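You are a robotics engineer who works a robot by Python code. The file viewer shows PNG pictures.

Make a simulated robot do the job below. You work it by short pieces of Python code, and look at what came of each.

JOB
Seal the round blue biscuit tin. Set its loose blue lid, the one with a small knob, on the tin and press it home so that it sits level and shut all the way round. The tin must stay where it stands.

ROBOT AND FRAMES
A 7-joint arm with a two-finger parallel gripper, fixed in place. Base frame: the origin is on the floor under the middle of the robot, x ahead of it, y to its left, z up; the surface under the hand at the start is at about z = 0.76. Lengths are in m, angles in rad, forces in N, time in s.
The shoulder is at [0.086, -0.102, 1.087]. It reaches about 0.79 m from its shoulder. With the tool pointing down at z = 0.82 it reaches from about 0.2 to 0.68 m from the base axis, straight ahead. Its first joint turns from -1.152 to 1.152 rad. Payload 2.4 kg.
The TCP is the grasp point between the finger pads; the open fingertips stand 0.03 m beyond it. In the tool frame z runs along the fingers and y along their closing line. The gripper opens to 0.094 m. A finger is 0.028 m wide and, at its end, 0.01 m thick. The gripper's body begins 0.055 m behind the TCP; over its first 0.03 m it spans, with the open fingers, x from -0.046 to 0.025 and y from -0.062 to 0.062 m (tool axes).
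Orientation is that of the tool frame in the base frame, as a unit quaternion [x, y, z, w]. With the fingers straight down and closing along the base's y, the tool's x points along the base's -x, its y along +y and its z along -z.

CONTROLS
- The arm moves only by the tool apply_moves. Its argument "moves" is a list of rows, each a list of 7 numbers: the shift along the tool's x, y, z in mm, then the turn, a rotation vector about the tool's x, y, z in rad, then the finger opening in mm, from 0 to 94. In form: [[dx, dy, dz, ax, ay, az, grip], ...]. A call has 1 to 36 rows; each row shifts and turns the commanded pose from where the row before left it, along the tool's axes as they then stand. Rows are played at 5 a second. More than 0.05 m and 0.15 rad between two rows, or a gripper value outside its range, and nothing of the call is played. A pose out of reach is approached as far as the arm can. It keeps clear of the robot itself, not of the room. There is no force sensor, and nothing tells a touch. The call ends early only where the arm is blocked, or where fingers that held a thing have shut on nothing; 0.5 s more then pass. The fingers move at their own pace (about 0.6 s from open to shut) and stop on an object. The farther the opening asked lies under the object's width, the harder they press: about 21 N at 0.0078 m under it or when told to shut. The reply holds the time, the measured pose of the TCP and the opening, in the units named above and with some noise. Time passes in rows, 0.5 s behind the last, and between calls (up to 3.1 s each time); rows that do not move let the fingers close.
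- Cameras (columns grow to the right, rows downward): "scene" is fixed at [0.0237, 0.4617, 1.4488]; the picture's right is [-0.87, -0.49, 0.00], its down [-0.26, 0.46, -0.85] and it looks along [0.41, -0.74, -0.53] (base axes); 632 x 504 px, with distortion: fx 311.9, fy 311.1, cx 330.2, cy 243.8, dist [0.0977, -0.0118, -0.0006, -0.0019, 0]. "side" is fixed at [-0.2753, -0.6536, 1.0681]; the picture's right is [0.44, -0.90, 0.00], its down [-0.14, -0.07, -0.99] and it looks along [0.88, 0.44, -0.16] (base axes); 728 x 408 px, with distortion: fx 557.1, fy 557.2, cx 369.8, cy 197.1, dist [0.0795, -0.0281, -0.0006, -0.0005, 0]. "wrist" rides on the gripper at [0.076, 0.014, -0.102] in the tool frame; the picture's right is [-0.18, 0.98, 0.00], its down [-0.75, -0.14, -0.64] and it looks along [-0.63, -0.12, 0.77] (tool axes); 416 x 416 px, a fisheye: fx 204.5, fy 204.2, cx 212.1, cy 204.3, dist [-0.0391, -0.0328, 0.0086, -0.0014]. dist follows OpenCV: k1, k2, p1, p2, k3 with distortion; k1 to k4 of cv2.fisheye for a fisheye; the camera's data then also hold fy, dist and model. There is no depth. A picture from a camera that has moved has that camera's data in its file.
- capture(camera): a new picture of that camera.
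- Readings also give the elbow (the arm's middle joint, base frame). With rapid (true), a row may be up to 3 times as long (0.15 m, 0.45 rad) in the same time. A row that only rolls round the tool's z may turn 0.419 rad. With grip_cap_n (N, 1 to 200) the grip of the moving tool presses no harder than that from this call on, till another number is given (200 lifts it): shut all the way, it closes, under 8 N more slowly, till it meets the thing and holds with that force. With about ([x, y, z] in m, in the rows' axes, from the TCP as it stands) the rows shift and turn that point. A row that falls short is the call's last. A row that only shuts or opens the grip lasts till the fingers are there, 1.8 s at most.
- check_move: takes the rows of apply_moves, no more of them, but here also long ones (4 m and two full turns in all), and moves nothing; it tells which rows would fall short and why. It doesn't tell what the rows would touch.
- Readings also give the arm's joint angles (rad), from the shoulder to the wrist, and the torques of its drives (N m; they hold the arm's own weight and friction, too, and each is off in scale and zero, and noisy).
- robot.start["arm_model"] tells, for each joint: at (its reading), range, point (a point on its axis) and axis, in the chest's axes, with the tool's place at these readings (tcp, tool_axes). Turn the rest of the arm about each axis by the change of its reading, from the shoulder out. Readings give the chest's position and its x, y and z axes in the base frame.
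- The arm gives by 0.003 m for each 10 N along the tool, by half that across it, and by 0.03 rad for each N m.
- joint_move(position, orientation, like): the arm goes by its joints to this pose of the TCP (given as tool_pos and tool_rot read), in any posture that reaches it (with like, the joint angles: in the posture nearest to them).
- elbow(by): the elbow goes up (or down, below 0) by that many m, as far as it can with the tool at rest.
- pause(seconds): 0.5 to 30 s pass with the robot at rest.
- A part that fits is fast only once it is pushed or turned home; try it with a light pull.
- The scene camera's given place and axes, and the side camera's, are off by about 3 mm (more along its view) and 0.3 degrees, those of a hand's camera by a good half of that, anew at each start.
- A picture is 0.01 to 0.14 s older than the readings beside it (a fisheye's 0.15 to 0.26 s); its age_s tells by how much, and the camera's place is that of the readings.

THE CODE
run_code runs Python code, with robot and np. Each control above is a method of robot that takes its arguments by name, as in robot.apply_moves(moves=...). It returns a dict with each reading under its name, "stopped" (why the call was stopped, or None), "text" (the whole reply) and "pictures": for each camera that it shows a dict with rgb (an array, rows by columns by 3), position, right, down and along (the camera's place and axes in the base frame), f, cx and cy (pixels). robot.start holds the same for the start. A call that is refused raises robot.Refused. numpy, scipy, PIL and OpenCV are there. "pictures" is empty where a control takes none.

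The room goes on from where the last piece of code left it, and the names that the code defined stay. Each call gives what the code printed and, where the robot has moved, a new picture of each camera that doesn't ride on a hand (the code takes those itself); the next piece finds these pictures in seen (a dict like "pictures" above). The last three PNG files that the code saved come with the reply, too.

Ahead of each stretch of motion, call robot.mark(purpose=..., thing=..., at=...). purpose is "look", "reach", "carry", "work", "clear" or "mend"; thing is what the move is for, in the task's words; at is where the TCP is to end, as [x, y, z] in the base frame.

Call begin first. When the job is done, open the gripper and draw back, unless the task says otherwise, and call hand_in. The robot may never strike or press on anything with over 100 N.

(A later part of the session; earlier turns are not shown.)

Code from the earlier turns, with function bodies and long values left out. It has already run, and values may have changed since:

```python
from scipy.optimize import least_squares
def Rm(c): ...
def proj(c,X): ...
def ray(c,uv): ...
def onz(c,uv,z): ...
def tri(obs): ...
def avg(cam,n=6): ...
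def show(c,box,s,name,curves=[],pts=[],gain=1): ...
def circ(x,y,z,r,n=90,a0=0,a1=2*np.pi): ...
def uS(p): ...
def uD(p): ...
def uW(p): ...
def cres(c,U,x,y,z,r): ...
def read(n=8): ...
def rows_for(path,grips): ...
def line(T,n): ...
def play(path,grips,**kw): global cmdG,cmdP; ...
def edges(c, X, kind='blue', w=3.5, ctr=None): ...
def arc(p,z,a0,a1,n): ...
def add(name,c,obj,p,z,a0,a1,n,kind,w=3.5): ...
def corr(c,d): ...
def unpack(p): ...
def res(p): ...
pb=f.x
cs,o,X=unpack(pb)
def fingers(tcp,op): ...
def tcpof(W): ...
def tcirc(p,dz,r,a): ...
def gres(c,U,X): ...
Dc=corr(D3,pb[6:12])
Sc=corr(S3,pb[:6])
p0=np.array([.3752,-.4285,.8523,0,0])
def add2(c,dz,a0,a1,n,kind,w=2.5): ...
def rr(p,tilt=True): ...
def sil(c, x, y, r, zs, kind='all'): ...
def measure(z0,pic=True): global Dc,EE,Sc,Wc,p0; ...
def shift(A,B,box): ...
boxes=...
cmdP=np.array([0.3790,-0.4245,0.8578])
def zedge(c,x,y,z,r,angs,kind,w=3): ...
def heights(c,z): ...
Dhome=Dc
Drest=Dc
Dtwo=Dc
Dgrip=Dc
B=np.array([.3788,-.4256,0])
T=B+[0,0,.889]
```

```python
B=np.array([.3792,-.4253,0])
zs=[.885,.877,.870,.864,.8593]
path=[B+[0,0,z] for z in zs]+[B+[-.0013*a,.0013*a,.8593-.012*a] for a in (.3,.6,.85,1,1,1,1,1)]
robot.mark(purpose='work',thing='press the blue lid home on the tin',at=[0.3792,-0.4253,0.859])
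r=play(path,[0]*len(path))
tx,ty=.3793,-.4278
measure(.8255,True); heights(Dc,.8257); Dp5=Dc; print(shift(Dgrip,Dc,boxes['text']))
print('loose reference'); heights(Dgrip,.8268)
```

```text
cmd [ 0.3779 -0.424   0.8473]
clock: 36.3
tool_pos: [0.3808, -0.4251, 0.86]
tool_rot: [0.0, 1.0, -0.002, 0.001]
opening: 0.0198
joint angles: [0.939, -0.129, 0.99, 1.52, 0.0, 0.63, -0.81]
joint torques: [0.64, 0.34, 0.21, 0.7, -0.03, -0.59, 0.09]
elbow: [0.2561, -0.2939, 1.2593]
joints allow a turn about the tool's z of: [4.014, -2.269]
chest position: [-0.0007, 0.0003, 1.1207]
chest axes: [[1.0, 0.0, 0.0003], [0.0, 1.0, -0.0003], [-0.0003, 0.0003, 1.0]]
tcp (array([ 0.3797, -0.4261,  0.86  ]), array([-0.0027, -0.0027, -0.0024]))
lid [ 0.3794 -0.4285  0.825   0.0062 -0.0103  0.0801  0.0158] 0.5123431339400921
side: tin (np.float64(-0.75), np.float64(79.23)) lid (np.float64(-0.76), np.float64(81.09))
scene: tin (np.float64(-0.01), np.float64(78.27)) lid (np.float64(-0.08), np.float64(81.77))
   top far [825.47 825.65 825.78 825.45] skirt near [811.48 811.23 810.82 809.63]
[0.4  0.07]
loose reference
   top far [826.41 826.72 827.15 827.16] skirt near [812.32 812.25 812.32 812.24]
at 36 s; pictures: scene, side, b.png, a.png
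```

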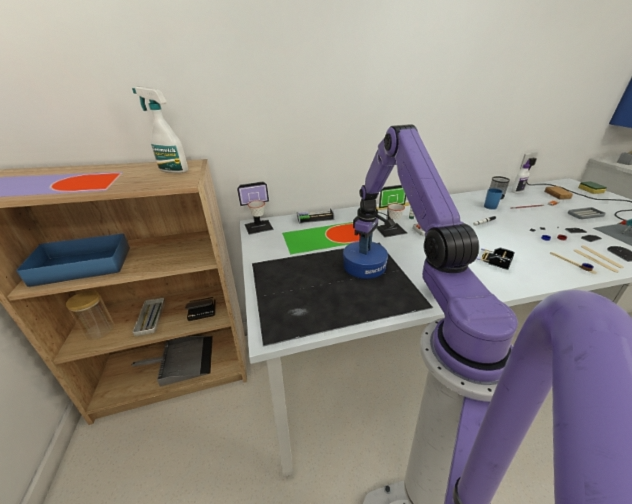

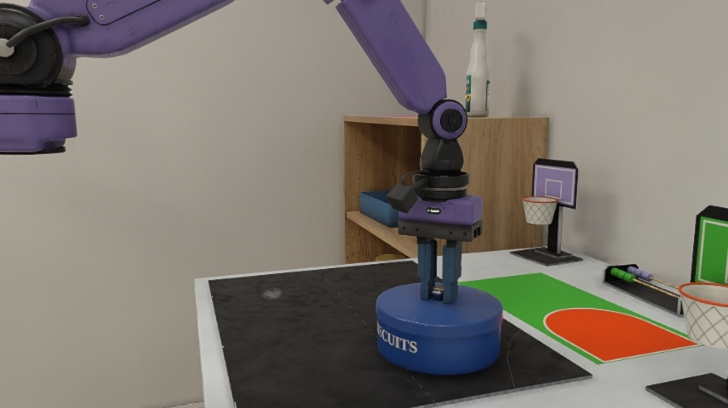

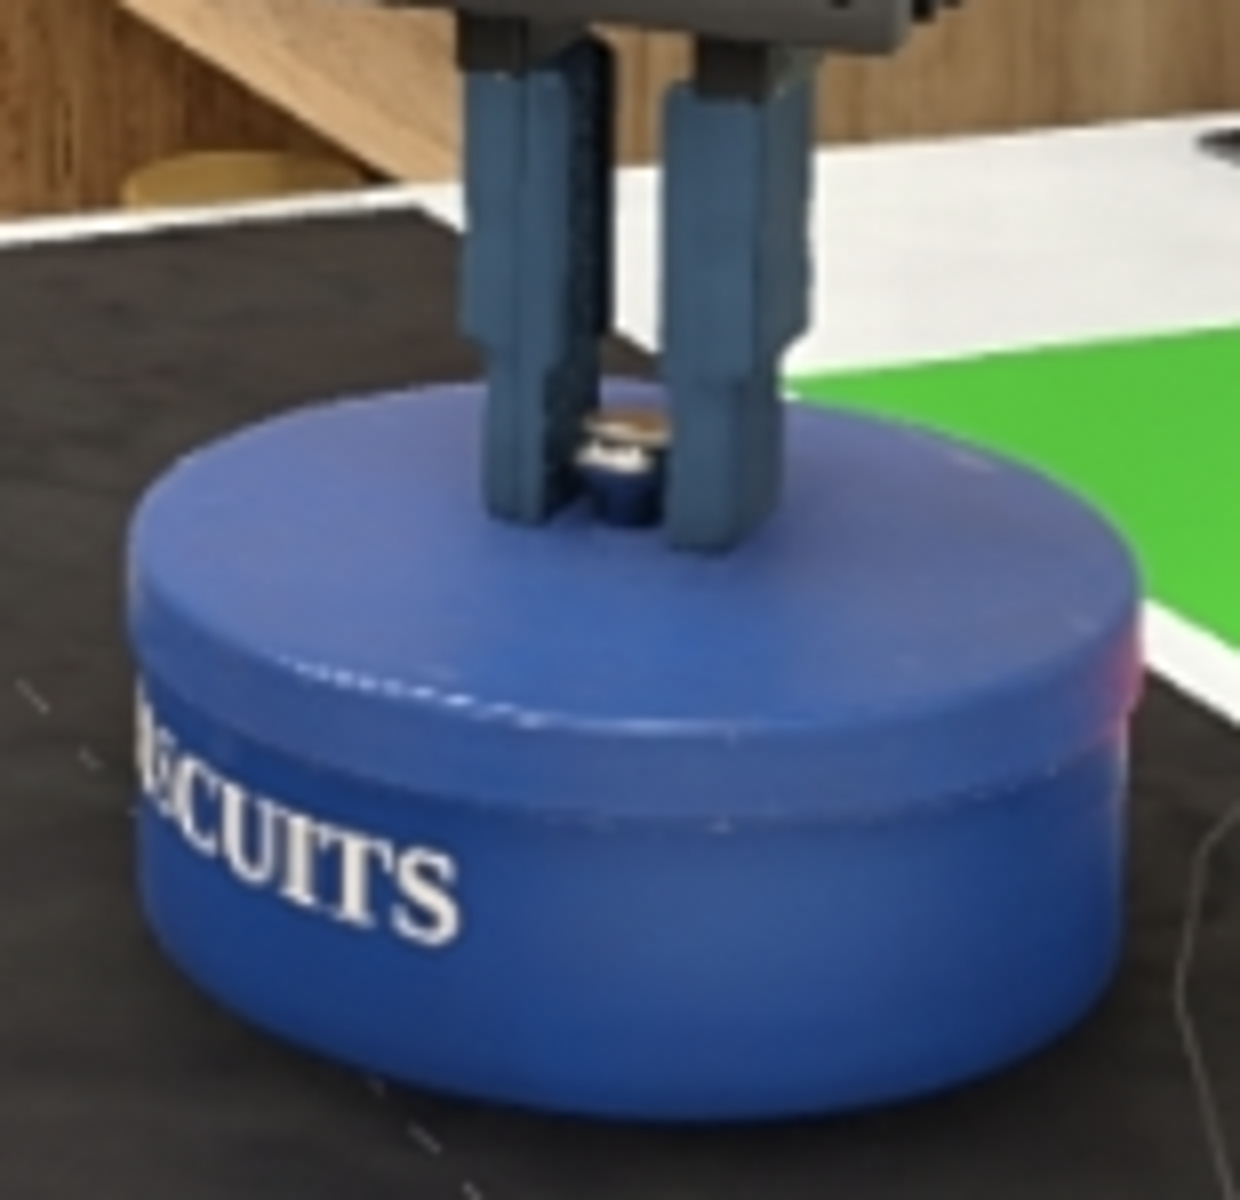

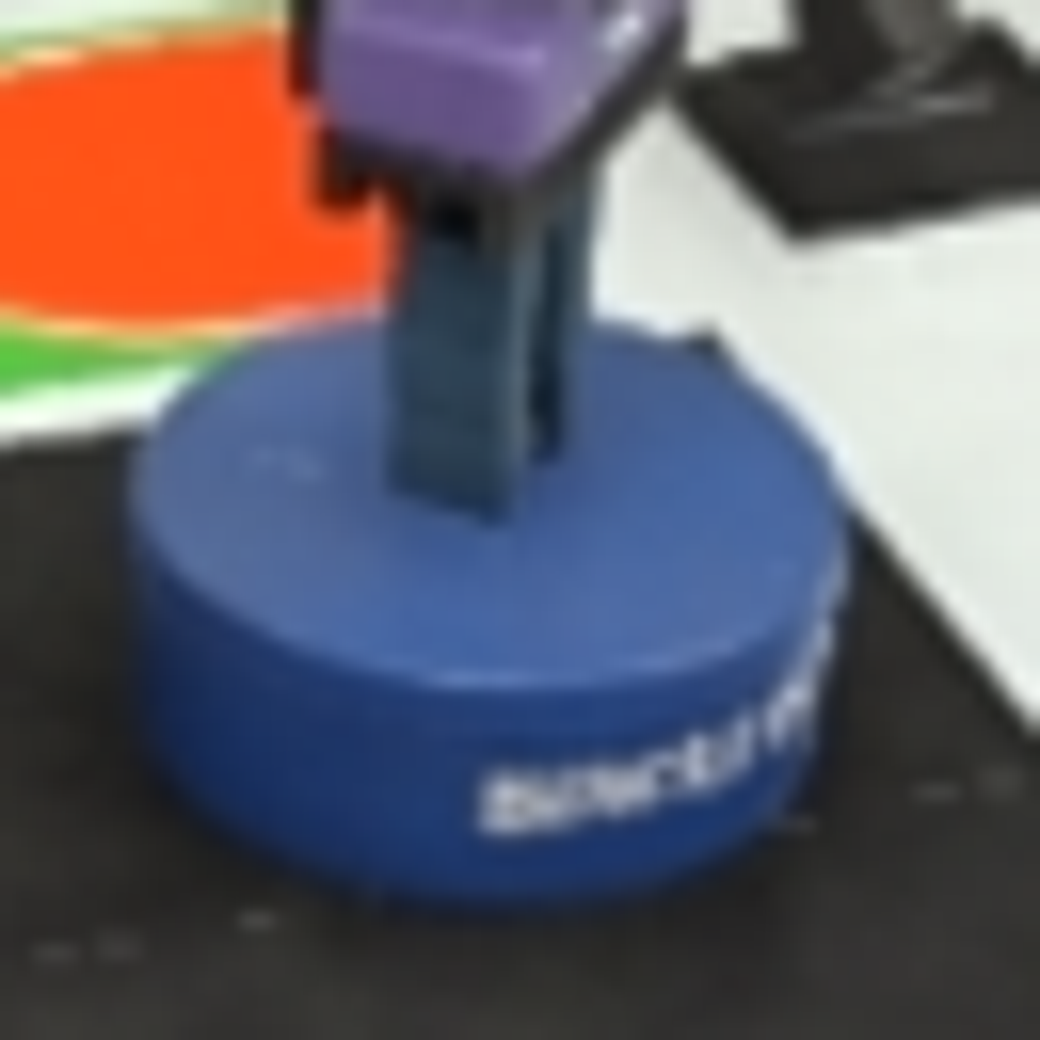

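```python
T=np.array([.3790,-.4255,.8569])
robot.mark(purpose='clear',thing='let go of the blue lid',at=[0.379,-0.4255,0.858])
r=play(line(T,6)+[T],[0]*6+[94])
measure(.8255,True); heights(Dc,.8257); Dopen=Dc; print(shift(Dp5,Dc,boxes['text']))
```

```text
cmd [ 0.379  -0.4255  0.8569]
clock: 38.6
tool_pos: [0.3812, -0.4278, 0.8598]
tool_rot: [0.001, 1.0, 0.0, 0.001]
opening: 0.0936
joint angles: [0.939, -0.126, 0.991, 1.515, 0.003, 0.635, -0.813]
joint torques: [-0.09, -0.05, -12.65, -1.13, 0.05, 0.16, 0.07]
elbow: [0.254, -0.2959, 1.2554]
joints allow a turn about the tool's z of: [4.014, -2.269]
chest position: [-0.0004, -0.0, 1.1207]
chest axes: [[1.0, 0.0, 0.0], [0.0, 1.0, 0.0], [0.0, 0.0, 1.0]]
tcp (array([ 0.3821, -0.4272,  0.8599]), array([ 0.0014, -0.0037, -0.0043]))
lid [ 0.3795 -0.4265  0.8253  0.0049 -0.0117  0.0801  0.0158] 0.9263842588123902
side: tin (np.float64(0.75), np.float64(79.18)) lid (np.float64(0.87), np.float64(80.77))
scene: tin (np.float64(1.88), np.float64(79.21)) lid (np.float64(0.41), np.float64(81.86))
   top far [824.94 825.47 826.59 826.78] skirt near [811.19 811.4  811.65 811.35]
[-2.08 -0.67]
at 39 s; pictures: scene, side, b.png, a.png
```

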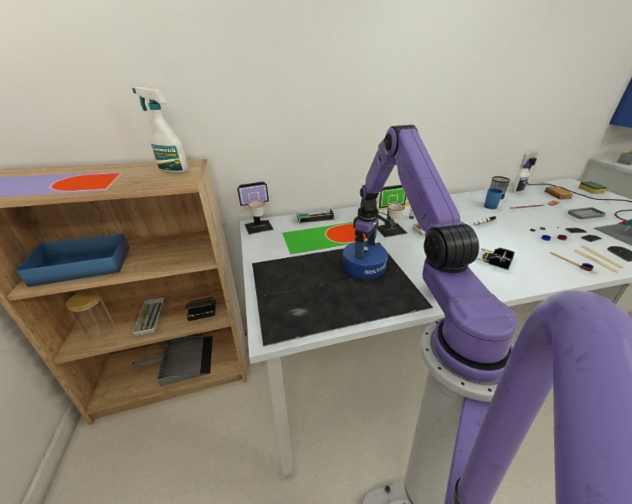

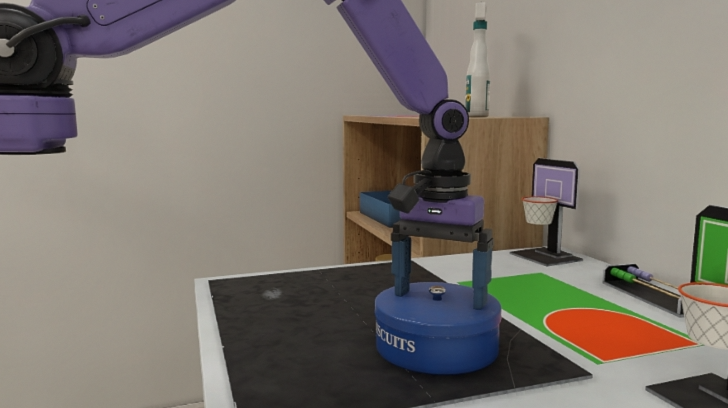

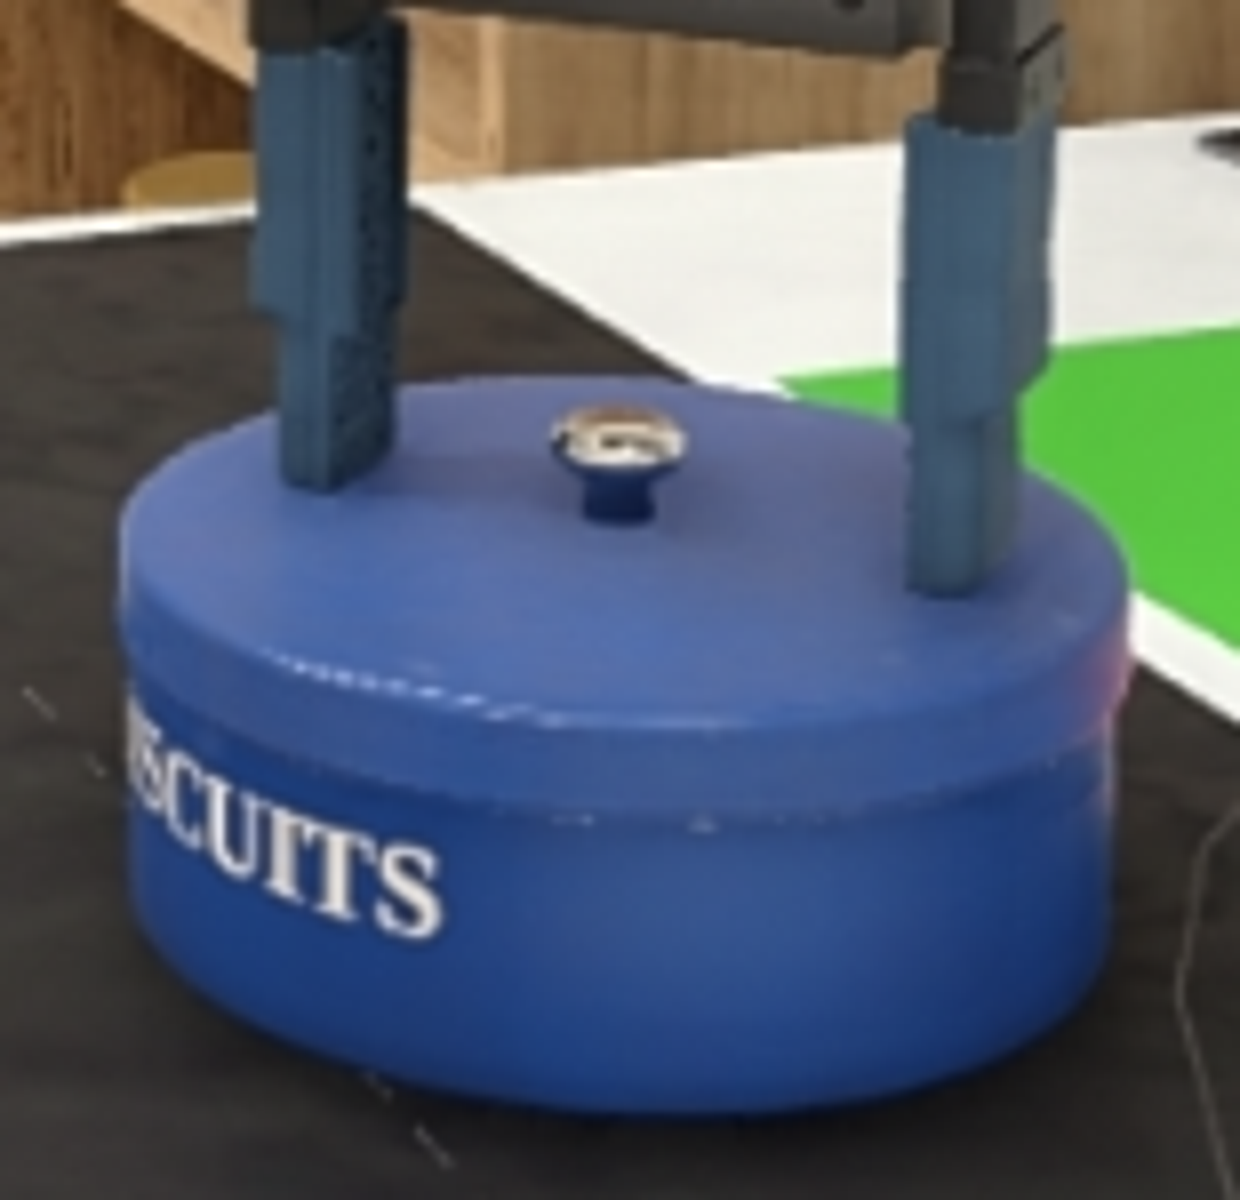

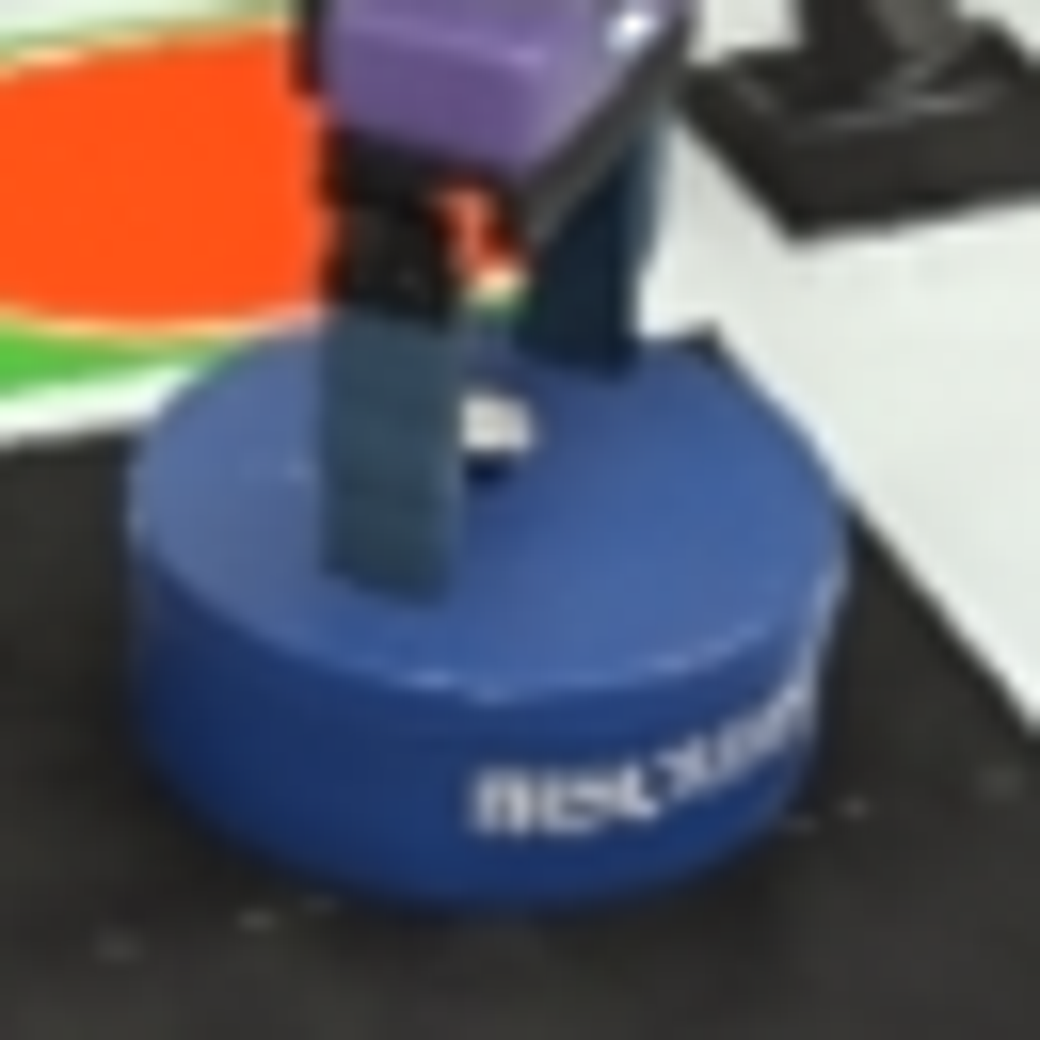

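```python
T=cmdP+np.array([0,0,.14])
robot.mark(purpose='clear',thing='draw back from the sealed biscuit tin',at=[float(v) for v in T])
r=play(line(T,8),[94]*8)
Dc=corr(avg('side',10),pb[6:12]);Sc=corr(avg('scene',10),pb[:6]);Wc=corr(avg('wrist',5),pb[12:18])
def rel(c,x0,y0):
    # tin centre from its foot in the side view, then lid heights about that centre
    x,y=x0,y0
    for it in range(2):
        U=edges(c,circ(x,y,.7644,.0789,70,np.radians(125),np.radians(275)),'blue',3.5,[x,y,.7644])
        x,y=least_squares(lambda p:cres(c,U,p[0],p[1],.7644,.0792),[x,y],loss='soft_l1',f_scale=.2,x_scale=.001).x
    a=zedge(c,x,y,.826,.0801,[(-55,-38),(-12,0),(35,48),(65,85)],'all'); b=zedge(c,x,y,.8118,.0812,[(140,170),(170,200),(200,230)],'all',2.5)
    return np.round([x,y],4),a,round(a.mean(),2),b,round(b.mean(),2)
for n,c in [('loose rest',Drest),('loose grip',Dgrip),('seated earlier',Dhome),('pressed',Dp5),('opened',Dopen),('FINAL',Dc)]: print(n,*rel(c,.379,-.4275))
print('start',rel(cs['D'],.378,-.427)[0])
show(Dc,(360,255,515,385),8,'b.png',gain=1.4);show(Sc,(335,222,400,287),16,'a.png',gain=1.3);show(Wc,(60,20,360,280),4,'w.png')
```

```text
cmd [ 0.379  -0.4255  0.9969]
clock: 40.6
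tool_pos: [0.3806, -0.4269, 0.9979]
tool_rot: [0.0, 1.0, 0.0, 0.0]
opening: 0.0941
joint angles: [0.925, -0.108, 0.679, 1.506, 0.0, 0.955, -0.815]
joint torques: [0.15, 0.2, -13.05, -3.11, 0.0, 0.06, 0.07]
elbow: [0.2213, -0.2558, 1.3309]
joints allow a turn about the tool's z of: [4.014, -2.269]
chest position: [-0.0004, -0.0, 1.1207]
chest axes: [[1.0, 0.0, 0.0], [0.0, 1.0, 0.0], [0.0, 0.0, 1.0]]
loose rest [ 0.3795 -0.4279] [825.65 826.53 827.37 827.07] 826.66 [811.93 812.   812.21] 812.05
loose grip [ 0.3801 -0.4284] [825.78 826.65 827.48 827.17] 826.77 [812.   812.06 812.15] 812.07
seated earlier [ 0.3795 -0.428 ] [824.78 825.27 826.18 825.84] 825.52 [810.99 811.04 811.03] 811.02
pressed [ 0.3803 -0.4287] [824.72 825.29 826.1  825.64] 825.44 [810.95 810.99 810.87] 810.94
opened [ 0.3808 -0.4266] [824.79 825.59 826.13 825.85] 825.59 [810.96 811.03 810.98] 810.99
FINAL [ 0.3808 -0.4266] [824.93 825.59 826.19 825.83] 825.64 [810.97 810.99 810.97] 810.98
start [ 0.3783 -0.4269]
at 41 s; pictures: scene, side, b.png, a.png, w.png
```

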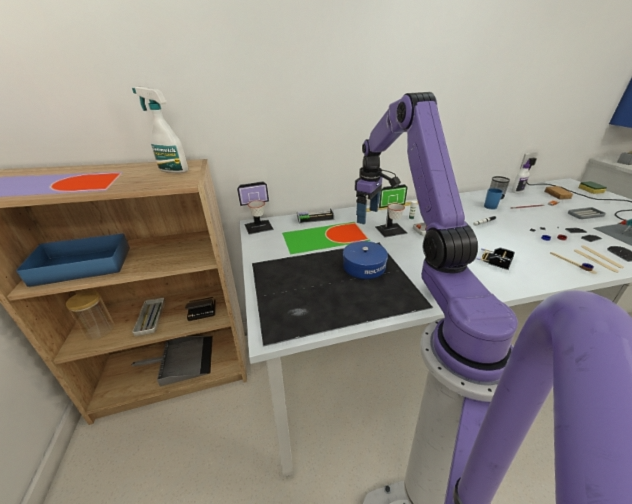

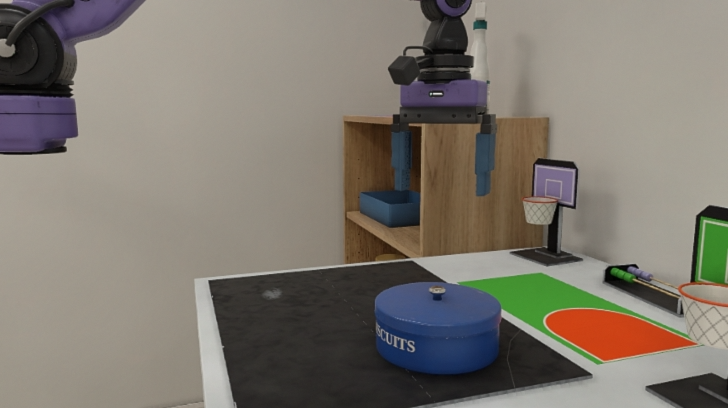

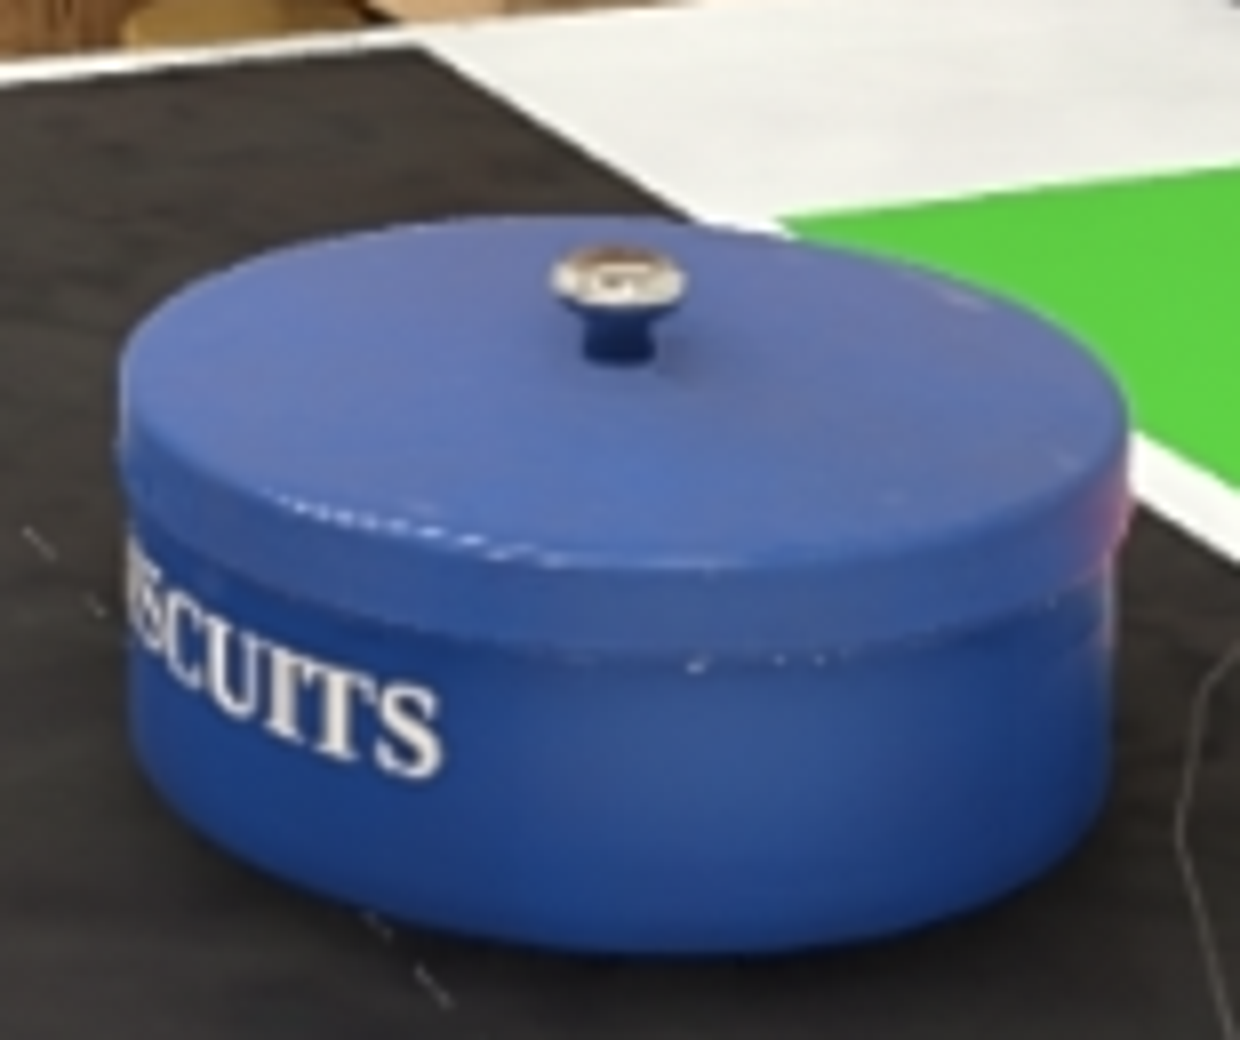

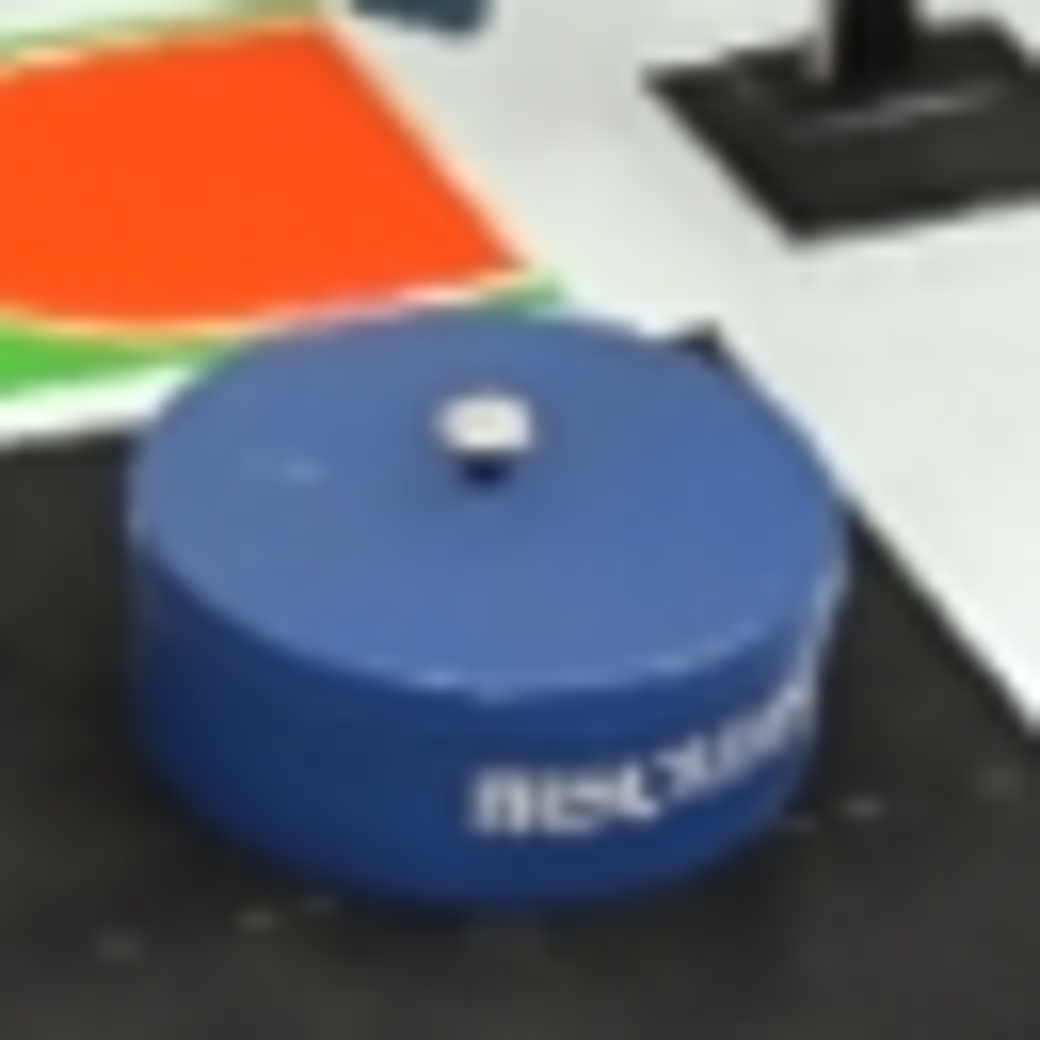

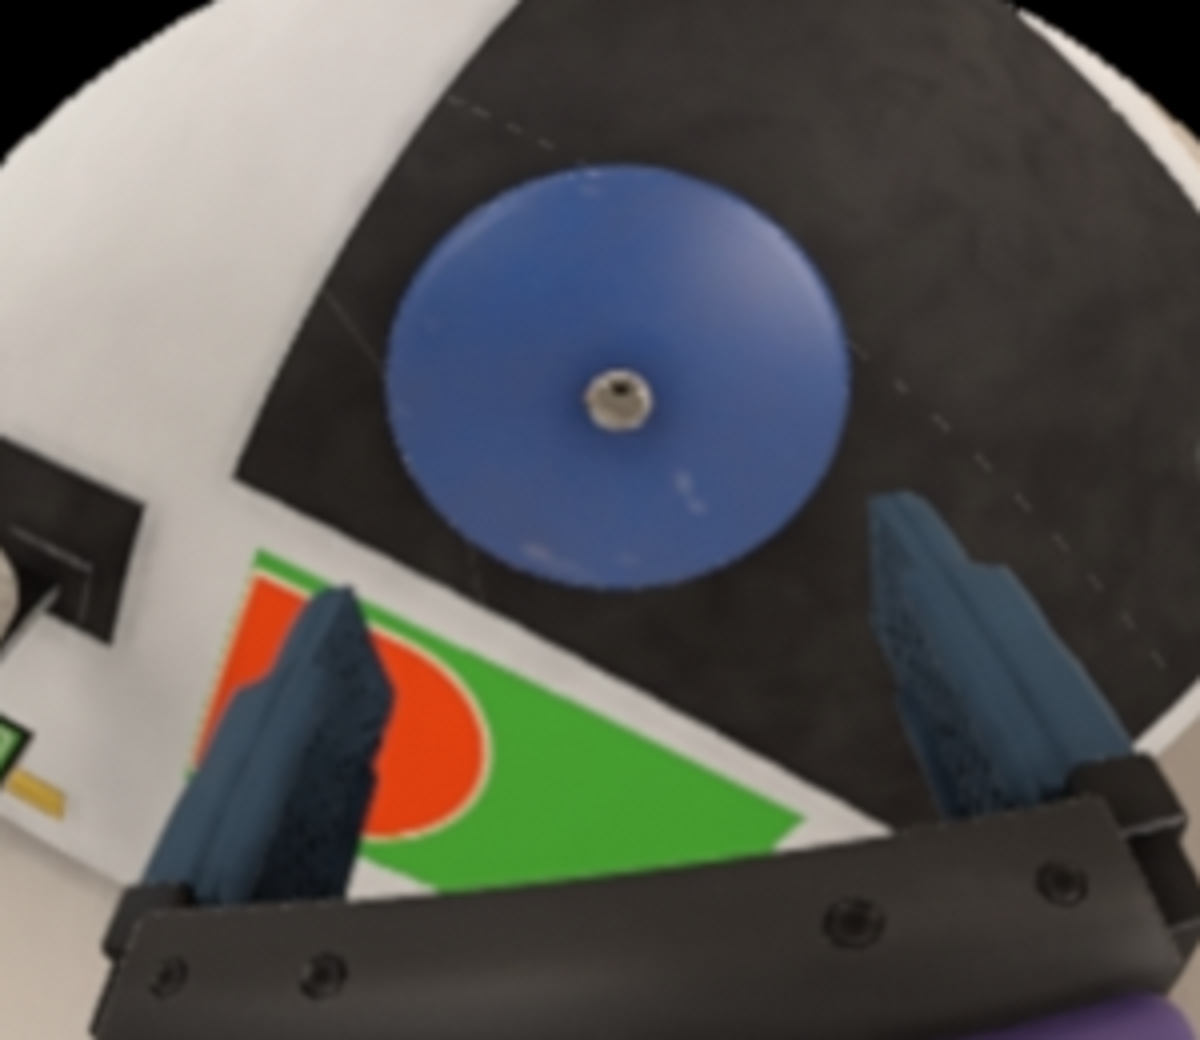

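Request:
hand_in()

```text
Handed in.
```

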